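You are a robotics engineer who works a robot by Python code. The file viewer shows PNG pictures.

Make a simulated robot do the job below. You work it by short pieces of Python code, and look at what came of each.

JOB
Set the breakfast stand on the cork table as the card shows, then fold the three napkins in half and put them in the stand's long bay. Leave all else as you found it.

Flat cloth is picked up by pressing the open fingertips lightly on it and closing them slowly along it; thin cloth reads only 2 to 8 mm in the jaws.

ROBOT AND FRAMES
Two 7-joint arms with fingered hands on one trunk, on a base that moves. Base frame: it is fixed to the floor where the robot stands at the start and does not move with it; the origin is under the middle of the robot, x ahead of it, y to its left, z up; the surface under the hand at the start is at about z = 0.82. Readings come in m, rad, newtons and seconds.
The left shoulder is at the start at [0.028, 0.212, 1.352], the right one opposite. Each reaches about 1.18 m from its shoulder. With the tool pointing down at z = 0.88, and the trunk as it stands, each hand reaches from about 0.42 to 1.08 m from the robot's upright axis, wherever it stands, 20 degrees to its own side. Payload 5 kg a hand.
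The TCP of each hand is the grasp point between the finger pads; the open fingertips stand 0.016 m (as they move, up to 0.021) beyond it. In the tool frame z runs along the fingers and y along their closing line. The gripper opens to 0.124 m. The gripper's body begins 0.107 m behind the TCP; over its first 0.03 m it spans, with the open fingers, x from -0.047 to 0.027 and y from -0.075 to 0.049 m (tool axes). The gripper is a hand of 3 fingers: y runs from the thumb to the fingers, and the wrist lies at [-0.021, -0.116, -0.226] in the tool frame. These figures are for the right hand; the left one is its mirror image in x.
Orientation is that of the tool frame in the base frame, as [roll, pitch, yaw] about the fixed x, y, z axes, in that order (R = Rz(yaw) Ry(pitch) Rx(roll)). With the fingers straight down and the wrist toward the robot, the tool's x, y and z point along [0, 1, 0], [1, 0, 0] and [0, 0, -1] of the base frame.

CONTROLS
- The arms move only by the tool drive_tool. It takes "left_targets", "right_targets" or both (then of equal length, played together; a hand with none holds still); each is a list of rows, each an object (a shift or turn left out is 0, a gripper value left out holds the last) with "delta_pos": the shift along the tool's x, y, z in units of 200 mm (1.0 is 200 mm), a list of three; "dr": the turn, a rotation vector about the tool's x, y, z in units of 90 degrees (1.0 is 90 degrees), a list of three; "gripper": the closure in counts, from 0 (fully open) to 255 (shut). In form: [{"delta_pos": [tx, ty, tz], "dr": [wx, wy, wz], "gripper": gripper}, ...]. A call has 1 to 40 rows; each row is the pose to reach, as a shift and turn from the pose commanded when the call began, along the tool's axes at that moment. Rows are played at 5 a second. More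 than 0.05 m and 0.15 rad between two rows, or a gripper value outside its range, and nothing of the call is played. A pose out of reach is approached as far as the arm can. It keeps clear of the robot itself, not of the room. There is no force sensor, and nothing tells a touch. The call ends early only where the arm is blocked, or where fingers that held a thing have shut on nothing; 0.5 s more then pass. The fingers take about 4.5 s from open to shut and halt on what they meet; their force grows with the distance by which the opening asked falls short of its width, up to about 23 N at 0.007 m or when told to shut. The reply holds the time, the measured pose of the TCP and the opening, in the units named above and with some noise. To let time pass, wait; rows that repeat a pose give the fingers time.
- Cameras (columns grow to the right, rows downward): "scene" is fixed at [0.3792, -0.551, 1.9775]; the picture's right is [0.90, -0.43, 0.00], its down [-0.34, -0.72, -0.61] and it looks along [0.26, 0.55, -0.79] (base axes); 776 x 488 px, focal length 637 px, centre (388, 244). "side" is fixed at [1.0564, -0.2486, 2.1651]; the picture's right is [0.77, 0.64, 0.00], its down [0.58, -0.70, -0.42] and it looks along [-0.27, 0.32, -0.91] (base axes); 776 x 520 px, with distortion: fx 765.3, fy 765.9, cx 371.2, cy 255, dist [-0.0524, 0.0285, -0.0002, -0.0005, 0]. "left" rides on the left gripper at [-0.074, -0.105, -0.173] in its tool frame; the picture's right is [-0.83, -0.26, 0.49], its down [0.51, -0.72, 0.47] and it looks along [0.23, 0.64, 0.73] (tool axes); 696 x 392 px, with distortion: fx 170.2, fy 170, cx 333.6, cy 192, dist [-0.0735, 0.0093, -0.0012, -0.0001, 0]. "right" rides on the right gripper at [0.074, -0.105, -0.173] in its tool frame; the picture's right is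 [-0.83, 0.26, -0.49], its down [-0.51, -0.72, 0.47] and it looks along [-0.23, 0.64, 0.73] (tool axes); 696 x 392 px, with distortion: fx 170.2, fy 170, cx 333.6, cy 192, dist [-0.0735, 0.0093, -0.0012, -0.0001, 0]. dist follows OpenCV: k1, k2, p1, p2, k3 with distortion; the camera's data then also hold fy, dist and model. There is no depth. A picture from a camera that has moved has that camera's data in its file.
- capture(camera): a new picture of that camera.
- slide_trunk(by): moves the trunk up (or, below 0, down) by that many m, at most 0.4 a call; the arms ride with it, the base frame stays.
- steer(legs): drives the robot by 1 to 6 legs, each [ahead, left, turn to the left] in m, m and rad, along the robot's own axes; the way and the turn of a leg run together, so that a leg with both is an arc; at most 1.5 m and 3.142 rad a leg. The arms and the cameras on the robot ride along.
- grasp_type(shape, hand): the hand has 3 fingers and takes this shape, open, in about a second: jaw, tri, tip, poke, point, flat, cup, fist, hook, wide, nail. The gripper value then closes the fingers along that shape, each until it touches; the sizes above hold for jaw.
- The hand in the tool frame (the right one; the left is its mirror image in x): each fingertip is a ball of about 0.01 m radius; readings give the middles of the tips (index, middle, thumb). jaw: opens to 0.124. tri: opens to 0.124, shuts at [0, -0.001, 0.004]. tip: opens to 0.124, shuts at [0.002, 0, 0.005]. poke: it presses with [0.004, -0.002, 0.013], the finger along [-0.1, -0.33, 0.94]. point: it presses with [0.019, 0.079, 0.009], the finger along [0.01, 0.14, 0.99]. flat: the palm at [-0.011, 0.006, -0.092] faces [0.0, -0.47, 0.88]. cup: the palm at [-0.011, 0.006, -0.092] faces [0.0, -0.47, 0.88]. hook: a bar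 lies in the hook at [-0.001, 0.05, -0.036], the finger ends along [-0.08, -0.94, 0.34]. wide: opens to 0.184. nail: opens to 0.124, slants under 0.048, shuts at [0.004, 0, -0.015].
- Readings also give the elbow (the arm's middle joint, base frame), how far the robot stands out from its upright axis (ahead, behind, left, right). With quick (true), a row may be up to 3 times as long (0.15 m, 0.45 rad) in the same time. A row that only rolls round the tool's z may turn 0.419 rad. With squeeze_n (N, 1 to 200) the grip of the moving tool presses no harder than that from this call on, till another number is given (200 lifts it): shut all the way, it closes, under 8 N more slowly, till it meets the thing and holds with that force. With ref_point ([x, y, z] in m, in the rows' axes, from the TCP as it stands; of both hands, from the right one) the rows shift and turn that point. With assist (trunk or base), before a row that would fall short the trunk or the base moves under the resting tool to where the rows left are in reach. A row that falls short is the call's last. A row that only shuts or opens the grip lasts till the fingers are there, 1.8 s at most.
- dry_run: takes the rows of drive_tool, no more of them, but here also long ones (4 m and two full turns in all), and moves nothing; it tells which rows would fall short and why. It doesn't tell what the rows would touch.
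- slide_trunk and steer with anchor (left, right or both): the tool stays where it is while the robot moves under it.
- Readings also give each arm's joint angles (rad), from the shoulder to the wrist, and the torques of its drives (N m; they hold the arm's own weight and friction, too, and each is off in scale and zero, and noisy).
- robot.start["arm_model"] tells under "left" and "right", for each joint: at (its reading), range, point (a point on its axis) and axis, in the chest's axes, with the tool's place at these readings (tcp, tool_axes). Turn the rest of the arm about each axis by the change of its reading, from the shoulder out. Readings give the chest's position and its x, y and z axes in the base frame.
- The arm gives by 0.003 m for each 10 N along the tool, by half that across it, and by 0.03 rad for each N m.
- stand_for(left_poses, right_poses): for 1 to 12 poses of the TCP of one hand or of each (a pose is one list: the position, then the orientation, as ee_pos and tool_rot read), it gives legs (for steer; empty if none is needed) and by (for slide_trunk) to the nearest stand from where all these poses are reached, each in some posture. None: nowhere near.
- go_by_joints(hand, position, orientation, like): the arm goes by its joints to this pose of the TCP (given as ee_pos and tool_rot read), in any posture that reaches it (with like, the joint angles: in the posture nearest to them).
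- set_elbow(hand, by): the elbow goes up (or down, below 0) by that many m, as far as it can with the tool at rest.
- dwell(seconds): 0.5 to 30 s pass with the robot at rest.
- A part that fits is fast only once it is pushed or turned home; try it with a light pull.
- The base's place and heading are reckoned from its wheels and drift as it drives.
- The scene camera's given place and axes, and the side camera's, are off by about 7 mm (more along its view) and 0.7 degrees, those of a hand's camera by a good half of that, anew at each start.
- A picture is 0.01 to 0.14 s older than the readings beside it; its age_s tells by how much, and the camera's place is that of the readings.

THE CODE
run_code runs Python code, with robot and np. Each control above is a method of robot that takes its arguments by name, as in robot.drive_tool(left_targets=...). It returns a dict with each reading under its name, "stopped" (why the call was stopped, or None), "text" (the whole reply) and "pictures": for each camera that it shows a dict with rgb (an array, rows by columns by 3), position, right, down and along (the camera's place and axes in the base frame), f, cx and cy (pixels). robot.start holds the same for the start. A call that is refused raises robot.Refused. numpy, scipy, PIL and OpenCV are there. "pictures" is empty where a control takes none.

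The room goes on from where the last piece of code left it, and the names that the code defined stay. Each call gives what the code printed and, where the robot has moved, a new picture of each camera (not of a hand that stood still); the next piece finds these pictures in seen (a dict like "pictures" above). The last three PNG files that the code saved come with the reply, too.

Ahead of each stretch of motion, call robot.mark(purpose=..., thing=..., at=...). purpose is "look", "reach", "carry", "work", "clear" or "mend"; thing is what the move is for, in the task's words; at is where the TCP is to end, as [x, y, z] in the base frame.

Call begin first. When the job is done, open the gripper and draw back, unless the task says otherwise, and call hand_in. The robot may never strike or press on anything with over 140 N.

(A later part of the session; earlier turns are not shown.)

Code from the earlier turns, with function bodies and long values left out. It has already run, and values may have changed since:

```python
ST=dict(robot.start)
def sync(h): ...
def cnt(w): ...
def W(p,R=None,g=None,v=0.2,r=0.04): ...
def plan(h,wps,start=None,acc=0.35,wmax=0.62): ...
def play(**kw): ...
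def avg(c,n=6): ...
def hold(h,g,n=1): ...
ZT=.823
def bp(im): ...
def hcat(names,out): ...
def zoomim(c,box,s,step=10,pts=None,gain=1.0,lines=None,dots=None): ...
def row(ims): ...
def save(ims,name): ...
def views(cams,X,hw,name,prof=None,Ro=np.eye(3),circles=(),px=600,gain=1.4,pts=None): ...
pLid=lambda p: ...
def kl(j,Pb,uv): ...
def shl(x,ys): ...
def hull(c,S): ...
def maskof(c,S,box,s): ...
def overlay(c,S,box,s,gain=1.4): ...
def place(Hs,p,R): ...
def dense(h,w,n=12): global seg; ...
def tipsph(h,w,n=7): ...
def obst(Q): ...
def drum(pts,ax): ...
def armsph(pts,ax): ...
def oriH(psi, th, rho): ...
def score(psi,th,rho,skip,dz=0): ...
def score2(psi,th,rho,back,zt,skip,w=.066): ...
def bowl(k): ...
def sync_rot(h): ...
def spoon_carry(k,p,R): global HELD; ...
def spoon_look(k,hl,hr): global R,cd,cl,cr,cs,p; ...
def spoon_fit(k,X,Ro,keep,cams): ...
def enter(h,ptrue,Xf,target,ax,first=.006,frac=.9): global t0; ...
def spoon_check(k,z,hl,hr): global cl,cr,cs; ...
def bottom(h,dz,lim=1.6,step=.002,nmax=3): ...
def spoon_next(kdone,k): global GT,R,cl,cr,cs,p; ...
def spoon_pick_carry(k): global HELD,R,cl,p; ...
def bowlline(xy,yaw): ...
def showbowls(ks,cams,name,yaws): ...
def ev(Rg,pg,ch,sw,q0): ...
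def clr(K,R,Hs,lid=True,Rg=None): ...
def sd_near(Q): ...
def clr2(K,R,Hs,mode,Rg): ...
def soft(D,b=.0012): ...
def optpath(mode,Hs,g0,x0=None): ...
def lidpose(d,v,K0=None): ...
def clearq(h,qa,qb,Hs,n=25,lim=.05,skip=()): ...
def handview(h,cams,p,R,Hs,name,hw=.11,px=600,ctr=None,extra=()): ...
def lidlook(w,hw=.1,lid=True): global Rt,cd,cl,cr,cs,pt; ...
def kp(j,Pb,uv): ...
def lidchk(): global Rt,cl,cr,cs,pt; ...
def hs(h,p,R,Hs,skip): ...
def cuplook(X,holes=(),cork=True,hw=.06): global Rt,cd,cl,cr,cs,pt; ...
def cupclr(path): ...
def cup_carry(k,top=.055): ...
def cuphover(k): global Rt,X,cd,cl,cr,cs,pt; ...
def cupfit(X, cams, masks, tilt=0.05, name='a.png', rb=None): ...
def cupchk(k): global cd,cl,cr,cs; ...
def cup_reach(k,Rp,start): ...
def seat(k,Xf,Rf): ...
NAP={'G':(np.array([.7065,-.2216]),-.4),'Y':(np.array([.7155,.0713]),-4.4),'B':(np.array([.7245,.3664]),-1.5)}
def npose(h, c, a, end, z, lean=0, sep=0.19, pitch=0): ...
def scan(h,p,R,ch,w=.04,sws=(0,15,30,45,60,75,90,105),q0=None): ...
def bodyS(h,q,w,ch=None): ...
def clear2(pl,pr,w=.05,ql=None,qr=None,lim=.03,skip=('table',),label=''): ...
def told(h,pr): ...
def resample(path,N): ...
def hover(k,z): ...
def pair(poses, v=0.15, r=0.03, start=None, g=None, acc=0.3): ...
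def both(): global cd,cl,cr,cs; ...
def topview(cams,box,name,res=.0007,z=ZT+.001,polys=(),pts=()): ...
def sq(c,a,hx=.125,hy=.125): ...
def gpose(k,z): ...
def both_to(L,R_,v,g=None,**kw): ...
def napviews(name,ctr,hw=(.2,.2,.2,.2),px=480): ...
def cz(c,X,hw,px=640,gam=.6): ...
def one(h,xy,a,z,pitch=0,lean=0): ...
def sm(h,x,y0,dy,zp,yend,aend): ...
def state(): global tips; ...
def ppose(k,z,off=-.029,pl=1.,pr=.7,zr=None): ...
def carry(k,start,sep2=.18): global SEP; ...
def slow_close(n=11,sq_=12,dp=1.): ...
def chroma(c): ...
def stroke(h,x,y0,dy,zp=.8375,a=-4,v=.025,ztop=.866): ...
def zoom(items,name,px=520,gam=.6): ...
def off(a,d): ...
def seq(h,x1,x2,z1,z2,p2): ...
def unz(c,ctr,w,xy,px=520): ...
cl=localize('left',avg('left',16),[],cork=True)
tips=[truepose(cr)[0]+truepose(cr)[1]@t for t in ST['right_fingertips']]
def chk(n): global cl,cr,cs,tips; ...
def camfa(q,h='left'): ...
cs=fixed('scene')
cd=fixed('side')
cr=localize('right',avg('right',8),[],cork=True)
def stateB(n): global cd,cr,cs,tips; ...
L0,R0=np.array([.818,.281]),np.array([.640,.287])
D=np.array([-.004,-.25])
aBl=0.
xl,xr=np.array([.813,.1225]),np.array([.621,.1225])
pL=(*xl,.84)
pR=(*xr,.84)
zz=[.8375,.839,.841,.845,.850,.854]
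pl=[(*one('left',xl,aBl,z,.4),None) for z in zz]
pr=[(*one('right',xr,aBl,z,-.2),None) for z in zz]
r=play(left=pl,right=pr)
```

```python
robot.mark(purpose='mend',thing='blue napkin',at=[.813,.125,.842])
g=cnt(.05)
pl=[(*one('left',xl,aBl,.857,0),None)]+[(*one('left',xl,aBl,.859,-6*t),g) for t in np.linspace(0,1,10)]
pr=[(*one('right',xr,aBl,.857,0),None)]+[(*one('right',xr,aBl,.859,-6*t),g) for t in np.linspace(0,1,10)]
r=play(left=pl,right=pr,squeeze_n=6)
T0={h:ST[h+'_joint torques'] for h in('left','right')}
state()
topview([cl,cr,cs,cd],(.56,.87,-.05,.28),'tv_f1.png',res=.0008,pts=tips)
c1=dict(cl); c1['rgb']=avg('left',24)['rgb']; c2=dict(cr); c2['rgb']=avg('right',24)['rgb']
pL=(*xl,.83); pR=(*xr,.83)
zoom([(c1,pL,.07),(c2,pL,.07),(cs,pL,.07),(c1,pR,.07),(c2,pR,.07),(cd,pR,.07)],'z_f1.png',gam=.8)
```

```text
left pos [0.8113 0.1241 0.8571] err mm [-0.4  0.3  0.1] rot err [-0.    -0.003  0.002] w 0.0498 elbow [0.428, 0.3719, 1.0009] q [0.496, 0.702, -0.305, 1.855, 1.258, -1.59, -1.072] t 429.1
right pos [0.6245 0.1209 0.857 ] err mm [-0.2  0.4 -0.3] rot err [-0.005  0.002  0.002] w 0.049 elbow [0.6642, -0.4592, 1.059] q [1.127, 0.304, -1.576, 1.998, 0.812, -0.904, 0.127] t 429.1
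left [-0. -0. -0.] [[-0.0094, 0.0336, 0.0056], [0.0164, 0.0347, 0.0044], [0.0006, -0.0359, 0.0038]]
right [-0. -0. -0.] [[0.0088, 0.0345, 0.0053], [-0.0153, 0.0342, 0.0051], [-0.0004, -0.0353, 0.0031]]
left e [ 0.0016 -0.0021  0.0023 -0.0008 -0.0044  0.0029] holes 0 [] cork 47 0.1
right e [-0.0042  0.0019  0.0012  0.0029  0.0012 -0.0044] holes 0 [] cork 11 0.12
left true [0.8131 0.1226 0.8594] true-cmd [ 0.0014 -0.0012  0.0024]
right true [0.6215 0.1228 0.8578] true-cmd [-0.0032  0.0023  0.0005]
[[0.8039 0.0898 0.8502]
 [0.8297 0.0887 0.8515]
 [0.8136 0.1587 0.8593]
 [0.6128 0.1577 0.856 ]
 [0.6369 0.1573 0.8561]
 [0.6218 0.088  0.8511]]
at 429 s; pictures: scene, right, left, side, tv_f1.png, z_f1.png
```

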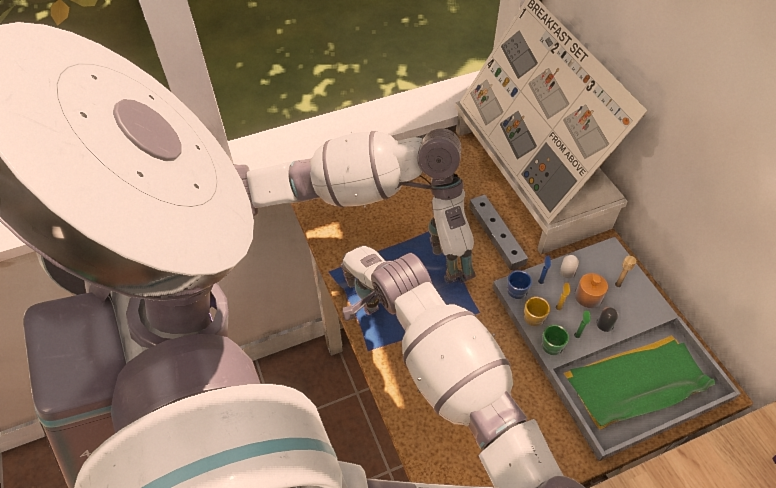

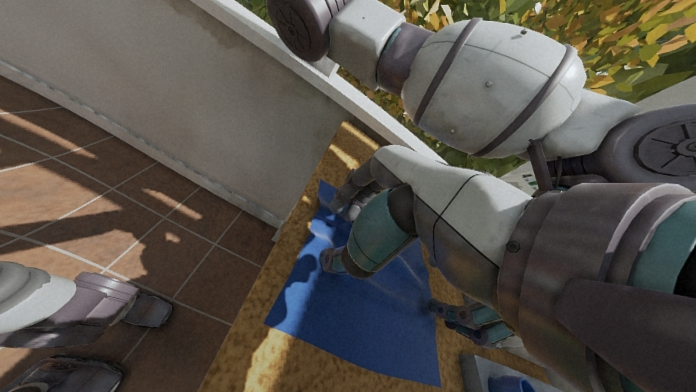

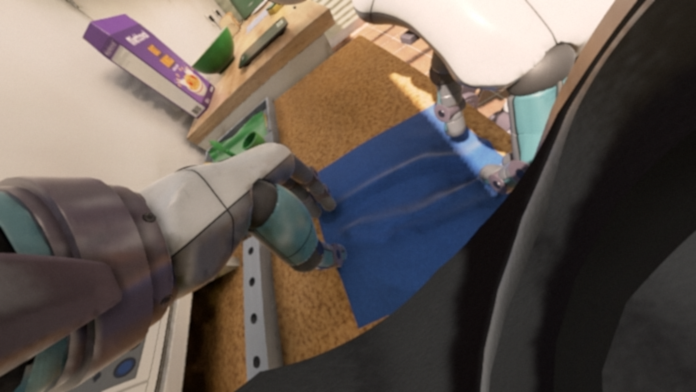

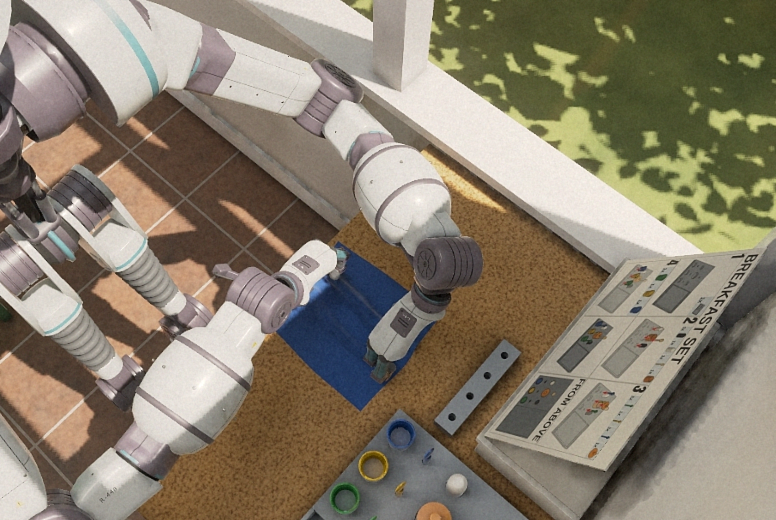

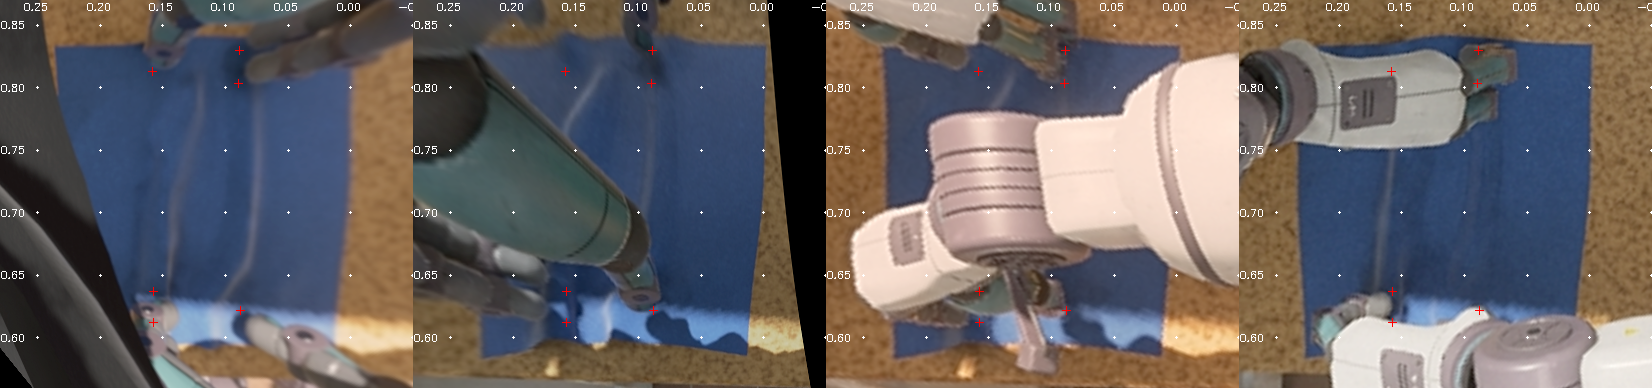

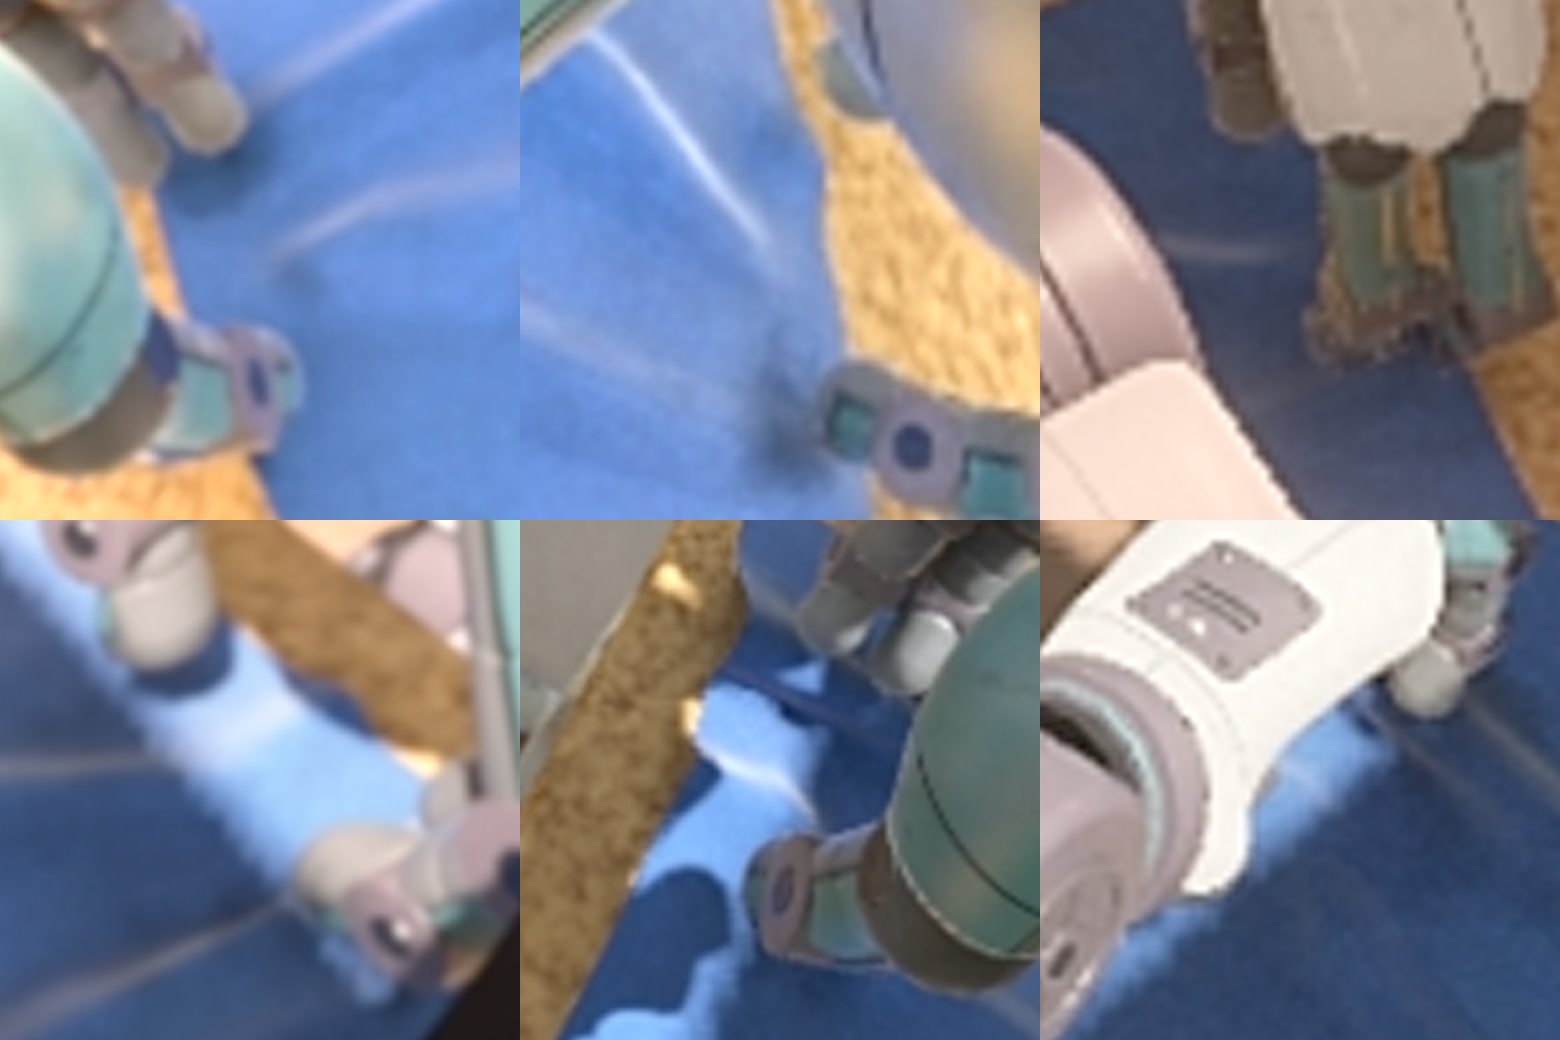

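```python
zl,zr=.8410,.8405
xl0,xl1=np.array([.813,.120]),np.array([.813,.139]); xr0,xr1=np.array([.621,.1095]),np.array([.621,.0965])
a1=plan('left',[W(*one('left',xl0,aBl,.855,-6),v=.03,r=.003),W(*one('left',xl0,aBl,zl,-6),v=.03)])
a2=plan('right',[W(*one('right',xr0,aBl,.857,5),v=.1,r=.003),W(*one('right',xr0,aBl,zr,5),v=.03)])
n=max(len(a1),len(a2)); a1+=[a1[-1]]*(n-len(a1)); a2+=[a2[-1]]*(n-len(a2))
s=np.linspace(0,1,7)[1:]
b1=[(*one('left',xl0+(xl1-xl0)*t,aBl,zl,-6),None) for t in s]; b2=[(*one('right',xr0+(xr1-xr0)*t,aBl,zr,5),None) for t in s]
clear2(a1+b1,a2+b2,w=.05,lim=.05)
r=play(left=a1+b1,right=a2+b2)
state()
topview([cl,cr,cs,cd],(.56,.87,-.05,.28),'tv_f2.png',res=.0008,pts=tips)
c1=dict(cl); c1['rgb']=avg('left',24)['rgb']; c2=dict(cr); c2['rgb']=avg('right',24)['rgb']
zoom([(c1,pL,.07),(c2,pL,.07),(cs,pL,.07),(c1,pR,.07),(c2,pR,.07),(cs,pR,.07)],'z_f2.png',gam=.8)
```

```text
rows 13 | l sw 47..48 end 48 lim 0.42(j6) | r sw 64..66 end 66 lim 0.51(j4) []
left pos [0.8112 0.1387 0.8404] err mm [-0.5 -1.6  1.4] rot err [-0.007 -0.004  0.001] w 0.0503 elbow [0.4201, 0.3769, 1.002] q [0.476, 0.712, -0.298, 1.82, 1.269, -1.564, -1.121] t 432.2
right pos [0.6241 0.0951 0.8406] err mm [-0.6  0.6  1.8] rot err [0.006 0.002 0.002] w 0.0511 elbow [0.679, -0.443, 1.0729] q [1.173, 0.269, -1.611, 1.979, 0.85, -1.066, 0.155] t 432.2
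left [ 0.3 -2.8  2.8] [[-0.0097, 0.0324, 0.0056], [0.0164, 0.0347, 0.0044], [0.0006, -0.0359, 0.0038]]
right [-1.7  3.2  4.6] [[0.0074, 0.0348, 0.0042], [-0.0153, 0.0342, 0.0051], [-0.0004, -0.0353, 0.0031]]
left e [ 0.0013 -0.0022  0.0024  0.0001 -0.0042  0.0032] holes 0 [] cork 51 0.1
right e [-0.0041  0.0028  0.0018  0.0027  0.0017 -0.0051] holes 0 [] cork 18 0.21
left true [0.8129 0.1374 0.8426] true-cmd [ 0.0012 -0.0029  0.0036]
right true [0.621  0.0974 0.8425] true-cmd [-0.0037  0.0029  0.0037]
[[0.8035 0.1056 0.8337]
 [0.8296 0.1034 0.835 ]
 [0.8133 0.1735 0.8424]
 [0.6137 0.1318 0.8355]
 [0.6364 0.131  0.8345]
 [0.6213 0.062  0.8423]]
at 432 s; pictures: scene, right, left, side, tv_f2.png, z_f2.png
```

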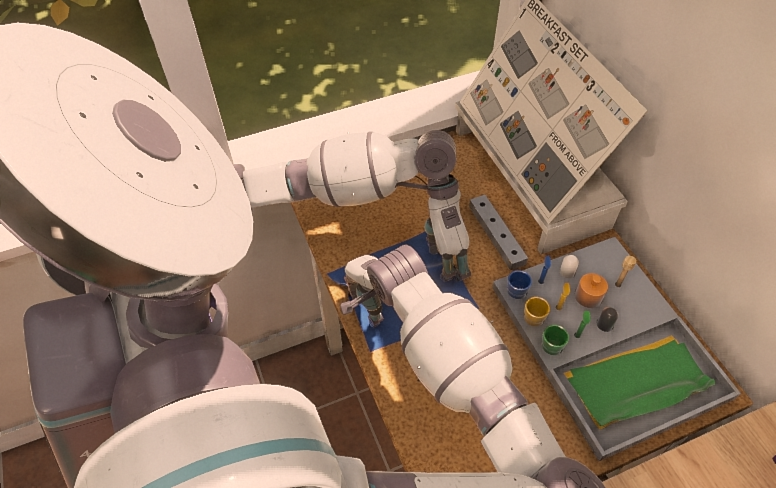

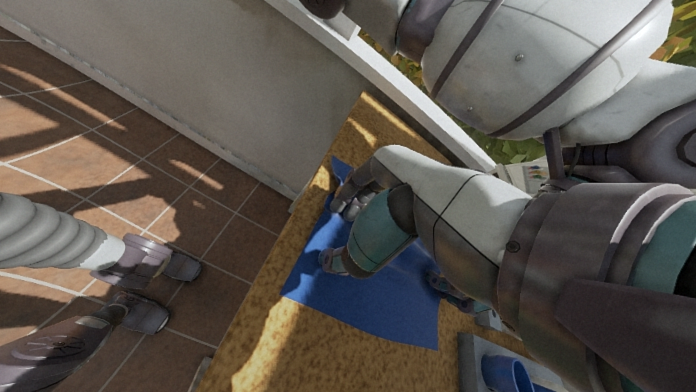

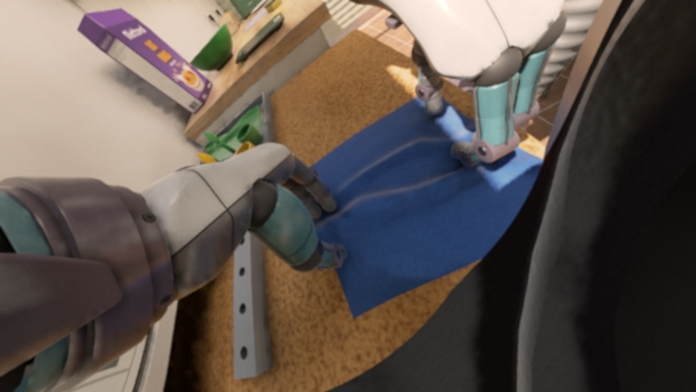

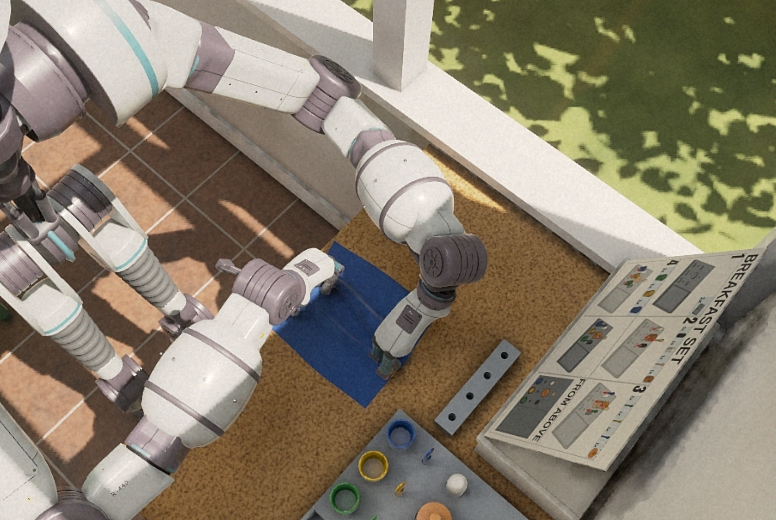

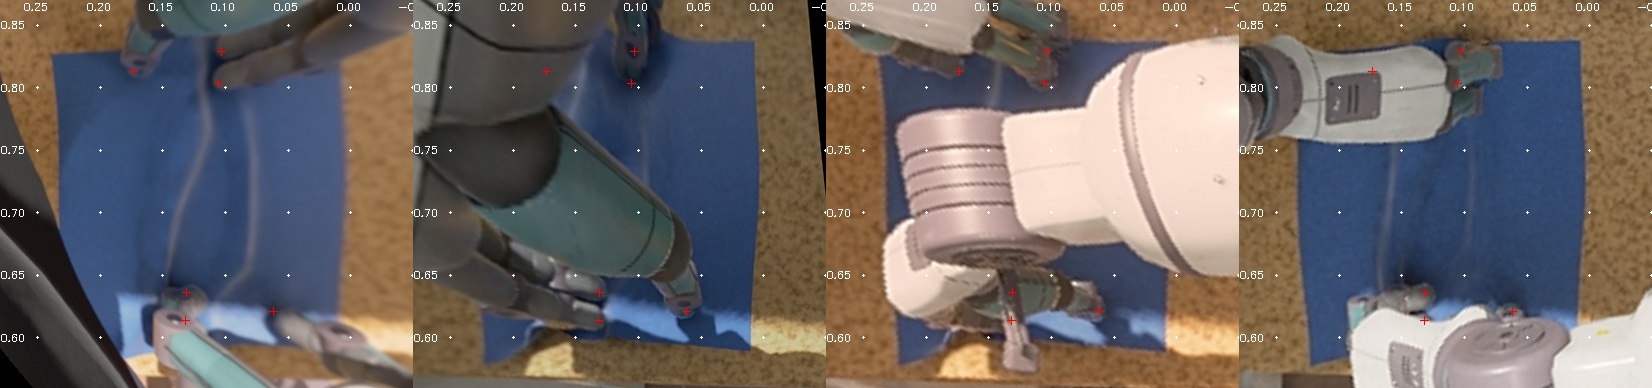

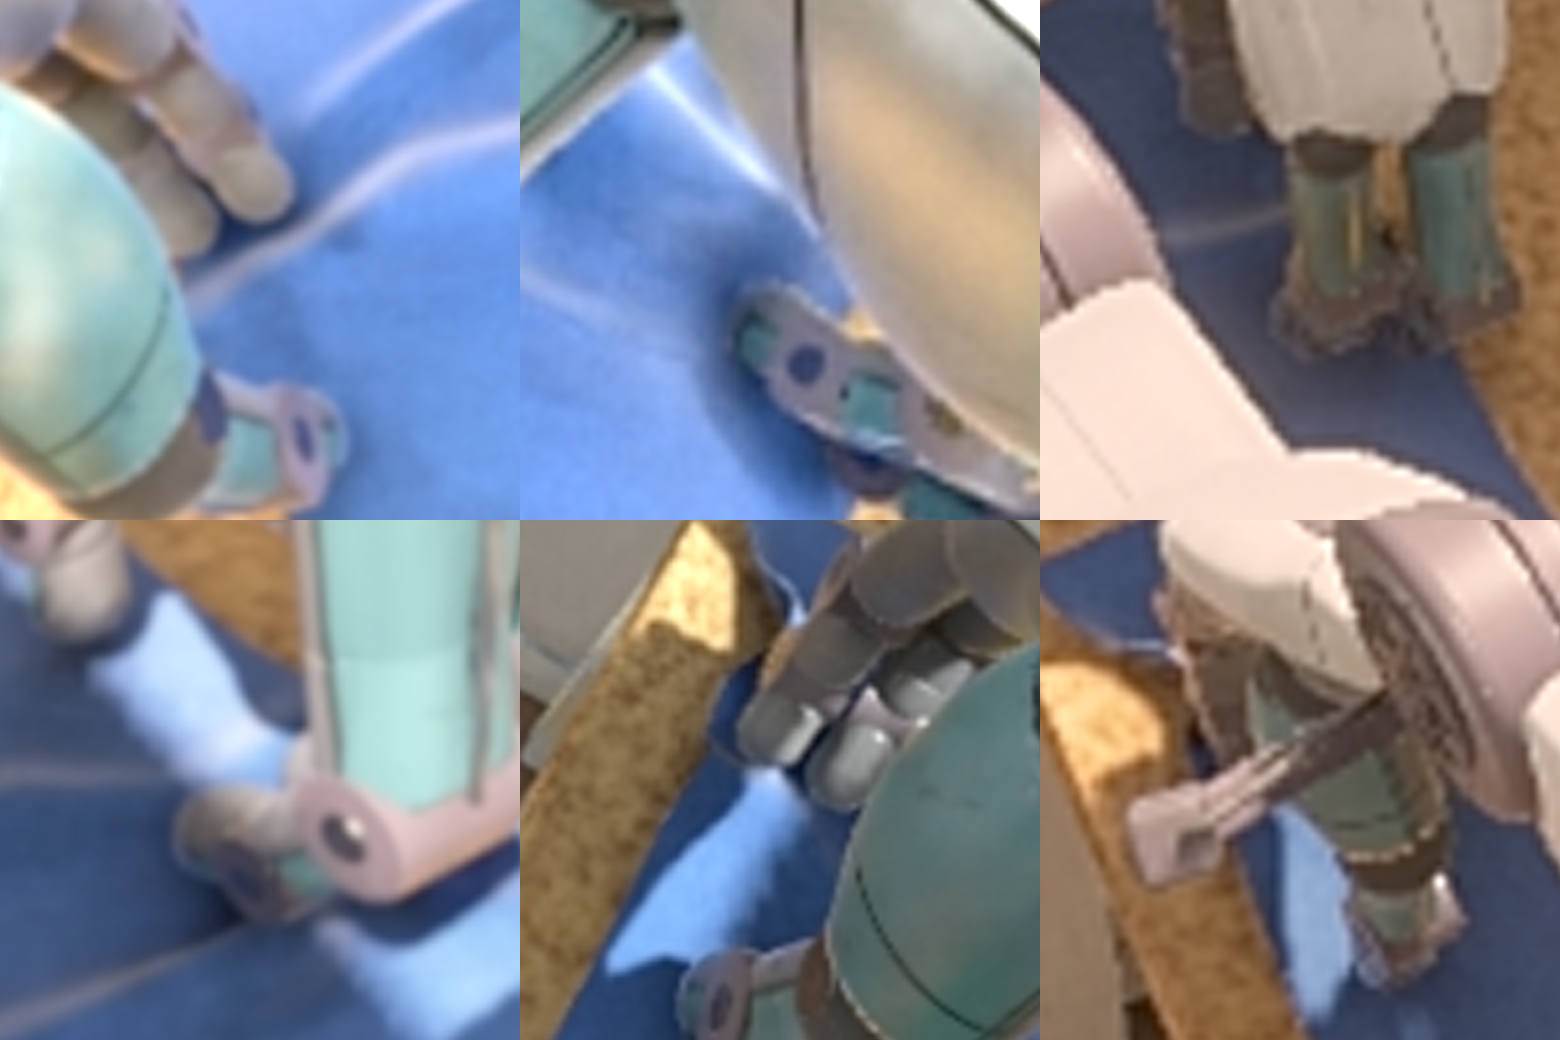

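```python
robot.mark(purpose='reach',thing='blue napkin',at=[.812,.1225,.837])
g=cnt(.038); xl,xr=np.array([.810,.1230]),np.array([.623,.1200])
def seq(h,x1,x2,z1,z2,p1,p2):
    out=[(*one(h,x1,aBl,z1+.005,p1),None),(*one(h,x1,aBl,.854,p1),None)]
    for t in np.linspace(0,1,5)[1:]: out.append((*one(h,x1+(x2-x1)*t,aBl,.858,p1+(p2-p1)*t),g))
    for z in (.853,.846,z2+.002,z2): out.append((*one(h,x2,aBl,z,p2),g))
    return out
r=play(left=seq('left',xl1,xl,zl,.8368,-6,.3),right=seq('right',xr1,xr,zr,.8376,5,.0))
state()
topview([cl,cr,cs,cd],(.56,.87,-.05,.28),'tv_f3.png',res=.0008,pts=tips)
zoom([(cl,pL,.07),(cr,pL,.07),(cs,pL,.07),(cl,pR,.07),(cr,pR,.07),(cs,pR,.07)],'z_f3.png',gam=.8)
```

```text
left pos [0.8085 0.1241 0.8371] err mm [-0.2 -0.2  2.3] rot err [0.002 0.    0.002] w 0.0393 elbow [0.4121, 0.3703, 0.9941] q [0.449, 0.693, -0.265, 1.799, 1.342, -1.532, -1.159] t 434.7
right pos [0.6271 0.1181 0.8379] err mm [0.4 0.1 2. ] rot err [ 0.004 -0.    -0.001] w 0.0393 elbow [0.6709, -0.4401, 1.0619] q [1.143, 0.262, -1.6, 1.953, 0.824, -0.979, 0.136] t 434.7
left [0.1 1.5 5.1] [[-0.0085, 0.0291, 0.0054], [0.0162, 0.0292, 0.0049], [-0.0006, -0.0299, 0.0029]]
right [0.1 0.6 6. ] [[0.0082, 0.0285, 0.0054], [-0.0142, 0.0286, 0.0052], [-0.0004, -0.0295, 0.0028]]
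left e [ 0.0015 -0.0019  0.0023 -0.0006 -0.0034  0.003 ] holes 0 [] cork 46 0.12
right e [-0.0042  0.0023  0.0016  0.004   0.0016 -0.0048] holes 0 [] cork 8 0.17
left true [0.8102 0.123  0.8392] true-cmd [ 0.0015 -0.0013  0.0044]
right true [0.6239 0.1204 0.8395] true-cmd [-0.0028  0.0024  0.0036]
[[0.8019 0.0938 0.8339]
 [0.8266 0.0938 0.8345]
 [0.8095 0.1529 0.8362]
 [0.6158 0.149  0.8342]
 [0.6382 0.149  0.8344]
 [0.6241 0.0909 0.8365]]
at 435 s; pictures: scene, right, left, side, tv_f3.png, z_f3.png
```

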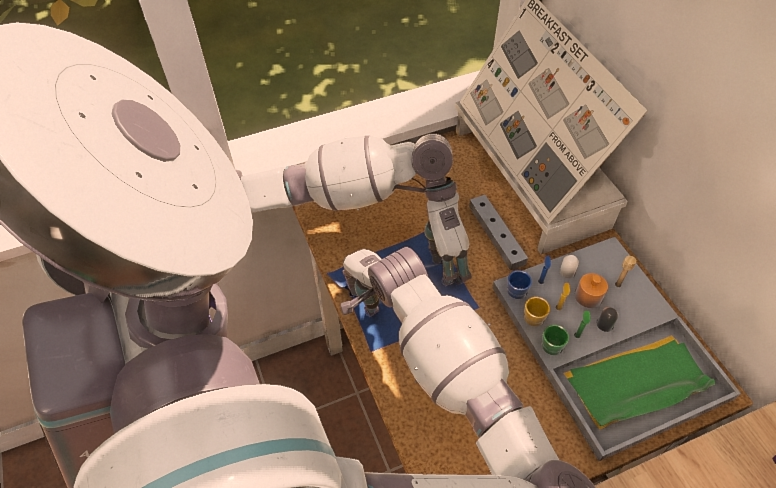

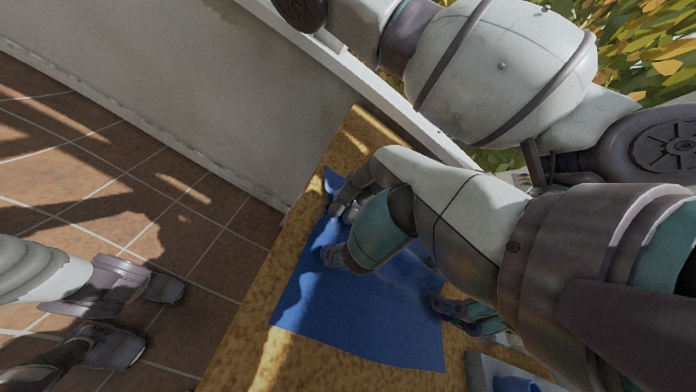

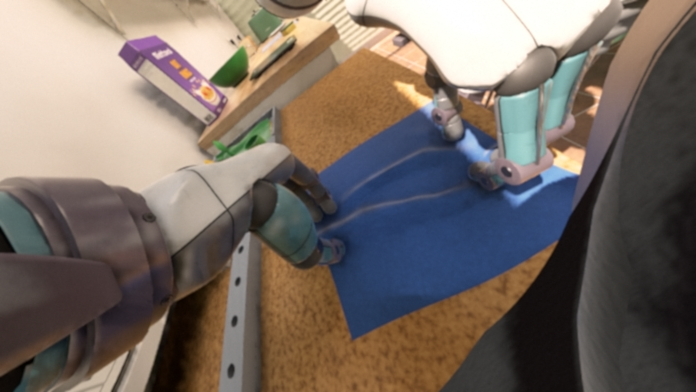

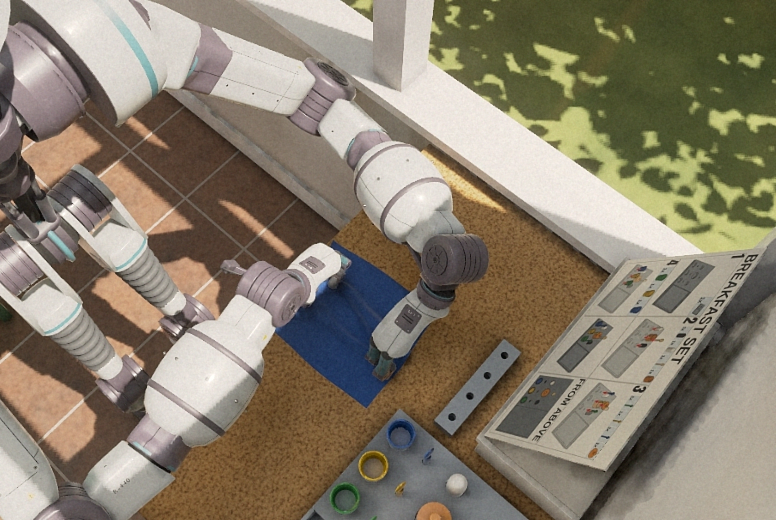

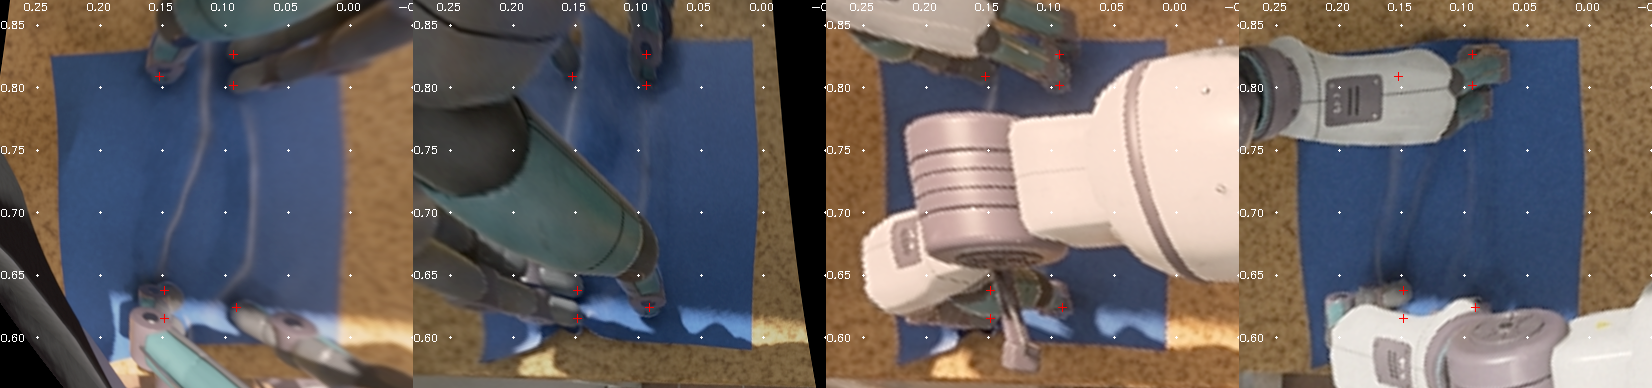

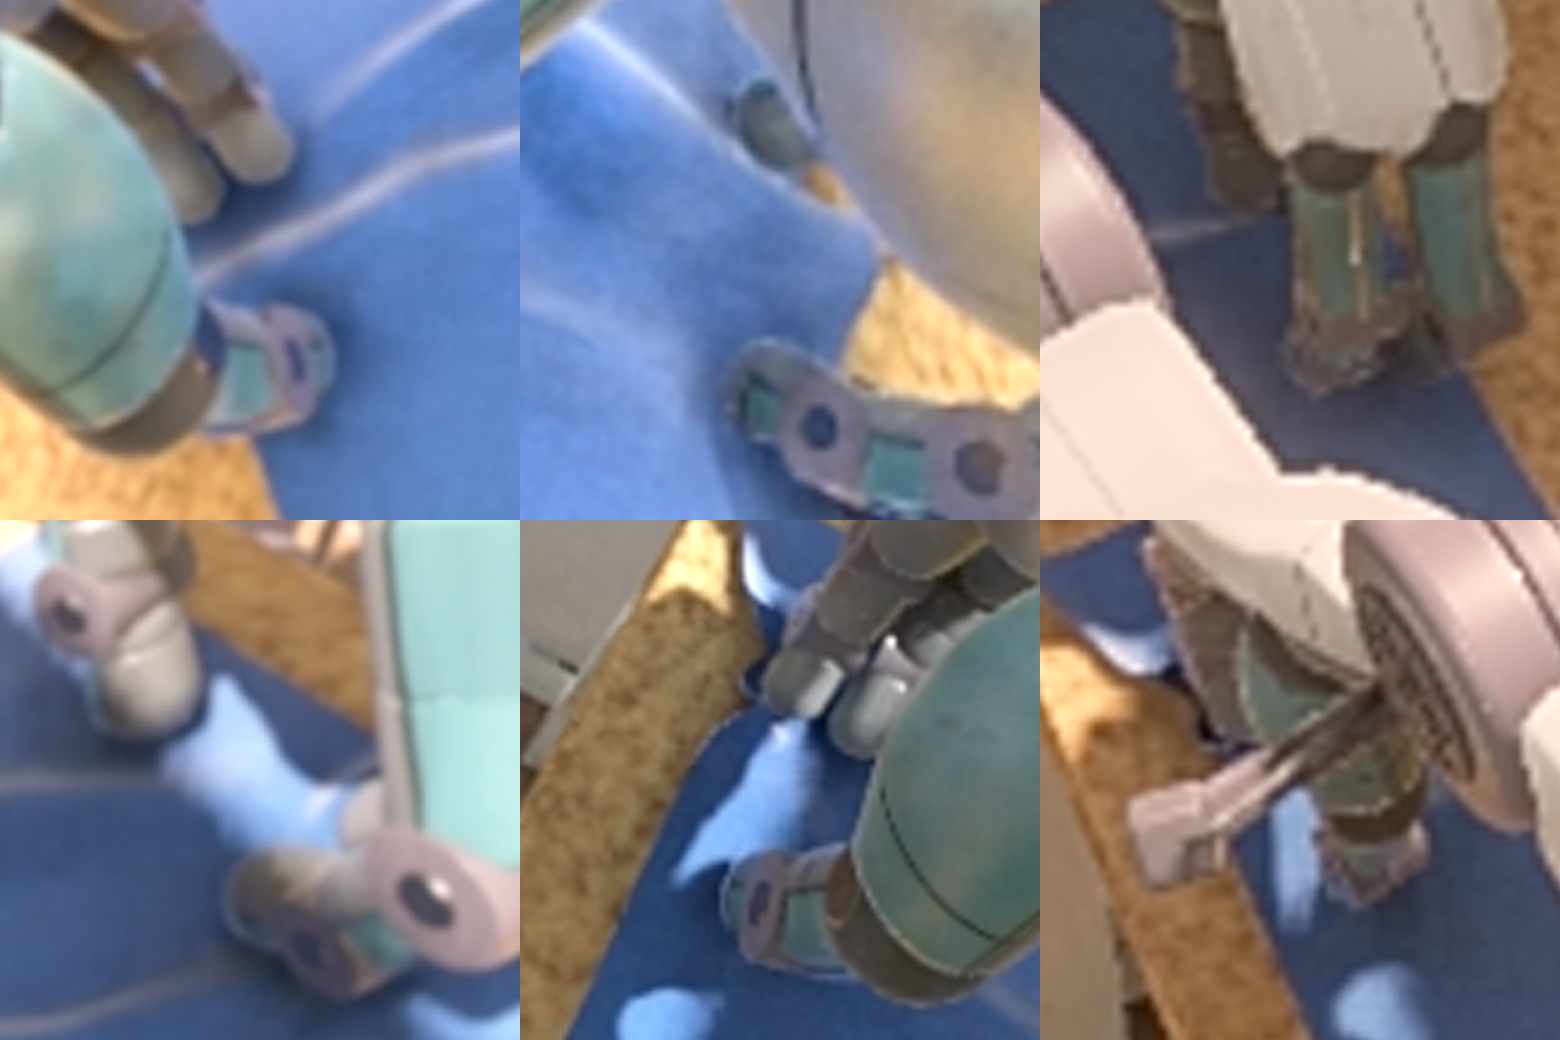

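```python
r=play(left=hold('left',255,1),right=hold('right',255,1),squeeze_n=6)
print(r['stopped'])
state()
topview([cl,cr,cs,cd],(.56,.87,-.05,.28),'tv_f4.png',res=.0008,pts=tips)
zoom([(cl,pL,.07),(cr,pL,.07),(cs,pL,.07),(cl,pR,.07),(cr,pR,.07),(cs,pR,.07)],'z_f4.png',gam=.8)
```

```text
left pos [0.8082 0.1259 0.8382] err mm [-0.5  1.6  3.4] rot err [0.007 0.    0.002] w 0.0 elbow [0.4119, 0.371, 0.995] q [0.45, 0.695, -0.267, 1.803, 1.34, -1.536, -1.154] t 437.8
right pos [0.6264 0.1195 0.8382] err mm [-0.3  1.5  2.3] rot err [0.001 0.002 0.002] w 0.0013 elbow [0.672, -0.439, 1.062] q [1.145, 0.26, -1.6, 1.953, 0.826, -0.981, 0.138] t 437.8
None
left [-1.3  4.3  7.7] [[-0.009, 0.004, 0.0051], [0.0144, 0.0012, 0.0051], [0.0011, -0.0127, 0.0048]]
right [-0.5  3.2  5.1] [[0.008, 0.0273, 0.0051], [-0.0146, 0.0019, 0.0058], [0.0006, -0.0031, 0.003]]
left e [ 0.0014 -0.002   0.0024  0.0001 -0.0035  0.0035] holes 0 [] cork 47 0.12
right e [-0.0047  0.0017  0.0018  0.0028  0.0015 -0.0022] holes 0 [] cork 19 0.13
left true [0.8098 0.1246 0.8404] true-cmd [0.0011 0.0003 0.0056]
right true [0.6227 0.1211 0.8399] true-cmd [-0.004   0.0031  0.004 ]
[[0.8009 0.1205 0.8353]
 [0.8243 0.1235 0.8354]
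 [0.8109 0.1373 0.8356]
 [0.6147 0.1484 0.8348]
 [0.6373 0.123  0.834 ]
 [0.6221 0.118  0.8369]]
at 438 s; pictures: scene, right, left, side, tv_f4.png, z_f4.png
```

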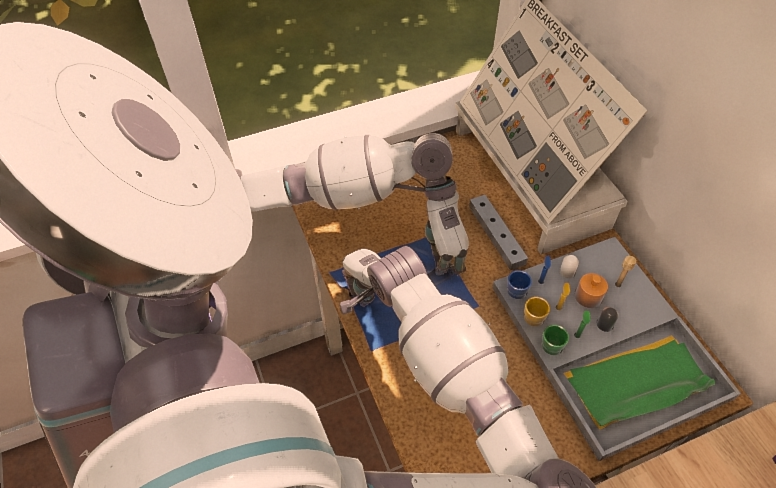

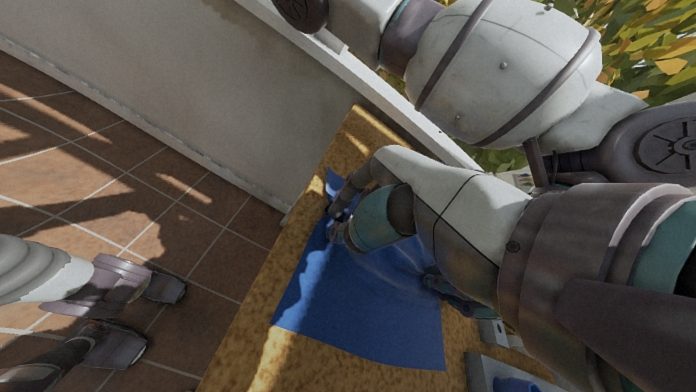

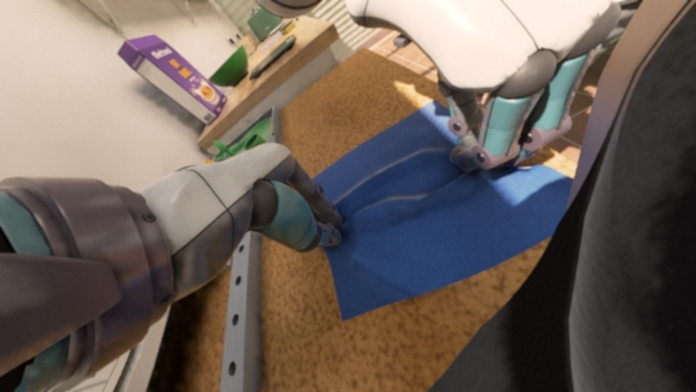

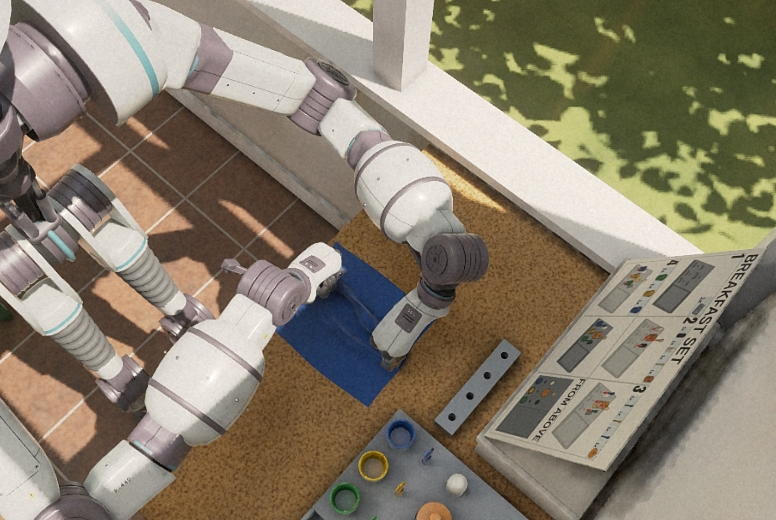

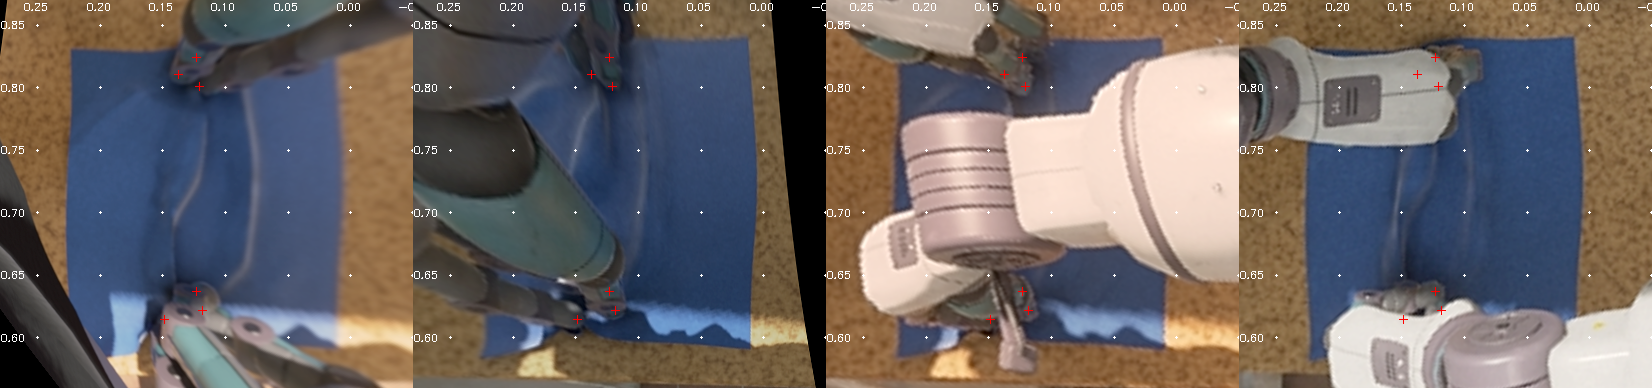

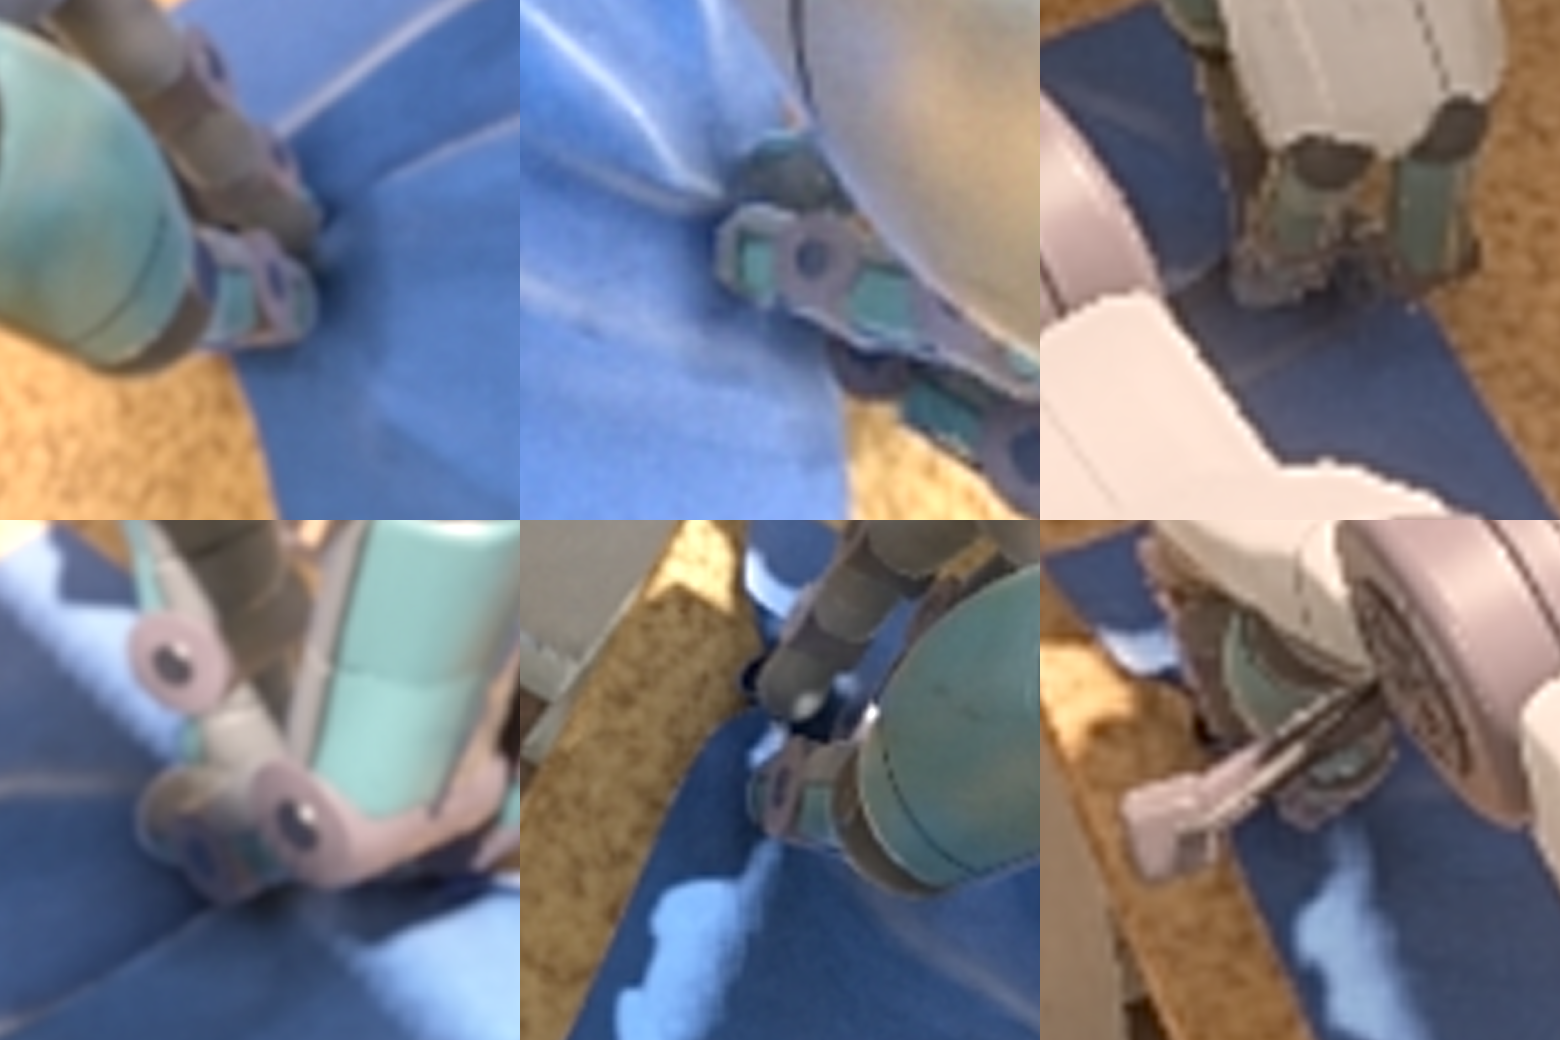

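```python
robot.mark(purpose='mend',thing='blue napkin',at=[.81,-.018,.841])
g=cnt(.05)
L0,R0=np.array([.809,.060]),np.array([.634,.058]); D=np.array([0,-.075]); zl,zr=.8412,.8412
def hop(h,x1,x2,z2):
    out=[(*one(h,x1,aBl,z,0),g) for z in(.840,.842,.845)]
    return out+plan(h,[W(*one(h,x1,aBl,.874,0),v=.06,r=.008,g=g),W(*one(h,x2,aBl,.874,-6),v=.08,r=.01,g=g),W(*one(h,x2,aBl,z2,-6),v=.045,g=g)],start=out[-1][:2])
a1,a2=hop('left',xl,L0,zl),hop('right',xr,R0,zr)
n=max(len(a1),len(a2)); a1+=[a1[-1]]*(n-len(a1)); a2+=[a2[-1]]*(n-len(a2))
s=np.linspace(0,1,10)[1:]; s=s*s*(3-2*s)*.6+.4*s
b1=[(*one('left',L0+D*t,aBl,zl,-6),None) for t in s]; b2=[(*one('right',R0+D*t,aBl,zr,-6),None) for t in s]
clear2(a1+b1,a2+b2,w=.05,lim=.05)
r=play(left=a1+b1,right=a2+b2)
if r['stopped']: sync('left'); sync('right')
state()
topview([cl,cr,cs,cd],(.56,.87,-.10,.23),'tv_f5.png',res=.0008,pts=tips)
napviews('nv_f5.png',(.715,.06,ZT))
```

```text
rows 23 | l sw 40..47 end 40 lim 0.41(j6) | r sw 65..73 end 73 lim 0.38(j4) [('lhand:stand', 0.047, 20)]
left pos [ 0.8076 -0.0131  0.8398] err mm [-0.1  0.6  0.6] rot err [-0.    -0.002  0.001] w 0.051 elbow [0.4632, 0.301, 0.9628] q [0.559, 0.532, -0.476, 1.892, 1.089, -1.566, -0.901] t 442.8
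right pos [ 0.6379 -0.0175  0.8417] err mm [0.2 1.5 2.2] rot err [-0.002  0.002 -0.001] w 0.0498 elbow [0.6239, -0.596, 1.0961] q [1.14, 0.611, -1.597, 2.138, 0.911, -0.778, -0.026] t 442.8
left [-1.3  3.8  2.3] [[-0.0093, 0.0361, 0.0052], [0.0151, 0.0336, 0.0043], [0.0005, -0.036, 0.003]]
right [1.1 5.5 5. ] [[0.0094, 0.0343, 0.0047], [-0.0146, 0.0346, 0.0048], [-0.0003, -0.0366, 0.0028]]
left e [ 0.0014 -0.002   0.0031 -0.0011 -0.0038  0.0013] holes 0 [] cork 29 0.15
right e [-0.0044  0.0027  0.0023  0.0035  0.0055 -0.0047] holes 0 [] cork 24 0.1
left true [ 0.8093 -0.0144  0.8429] true-cmd [ 0.0016 -0.0007  0.0037]
right true [ 0.6346 -0.0147  0.8435] true-cmd [-0.0031  0.0043  0.004 ]
[[ 0.8002 -0.0498  0.8339]
 [ 0.8246 -0.0473  0.8352]
 [ 0.8096  0.0217  0.8437]
 [ 0.6254  0.0199  0.8425]
 [ 0.6494  0.0201  0.8423]
 [ 0.6347 -0.0508  0.8369]]
at 443 s; pictures: scene, right, left, side, tv_f5.png, nv_f5.png
```

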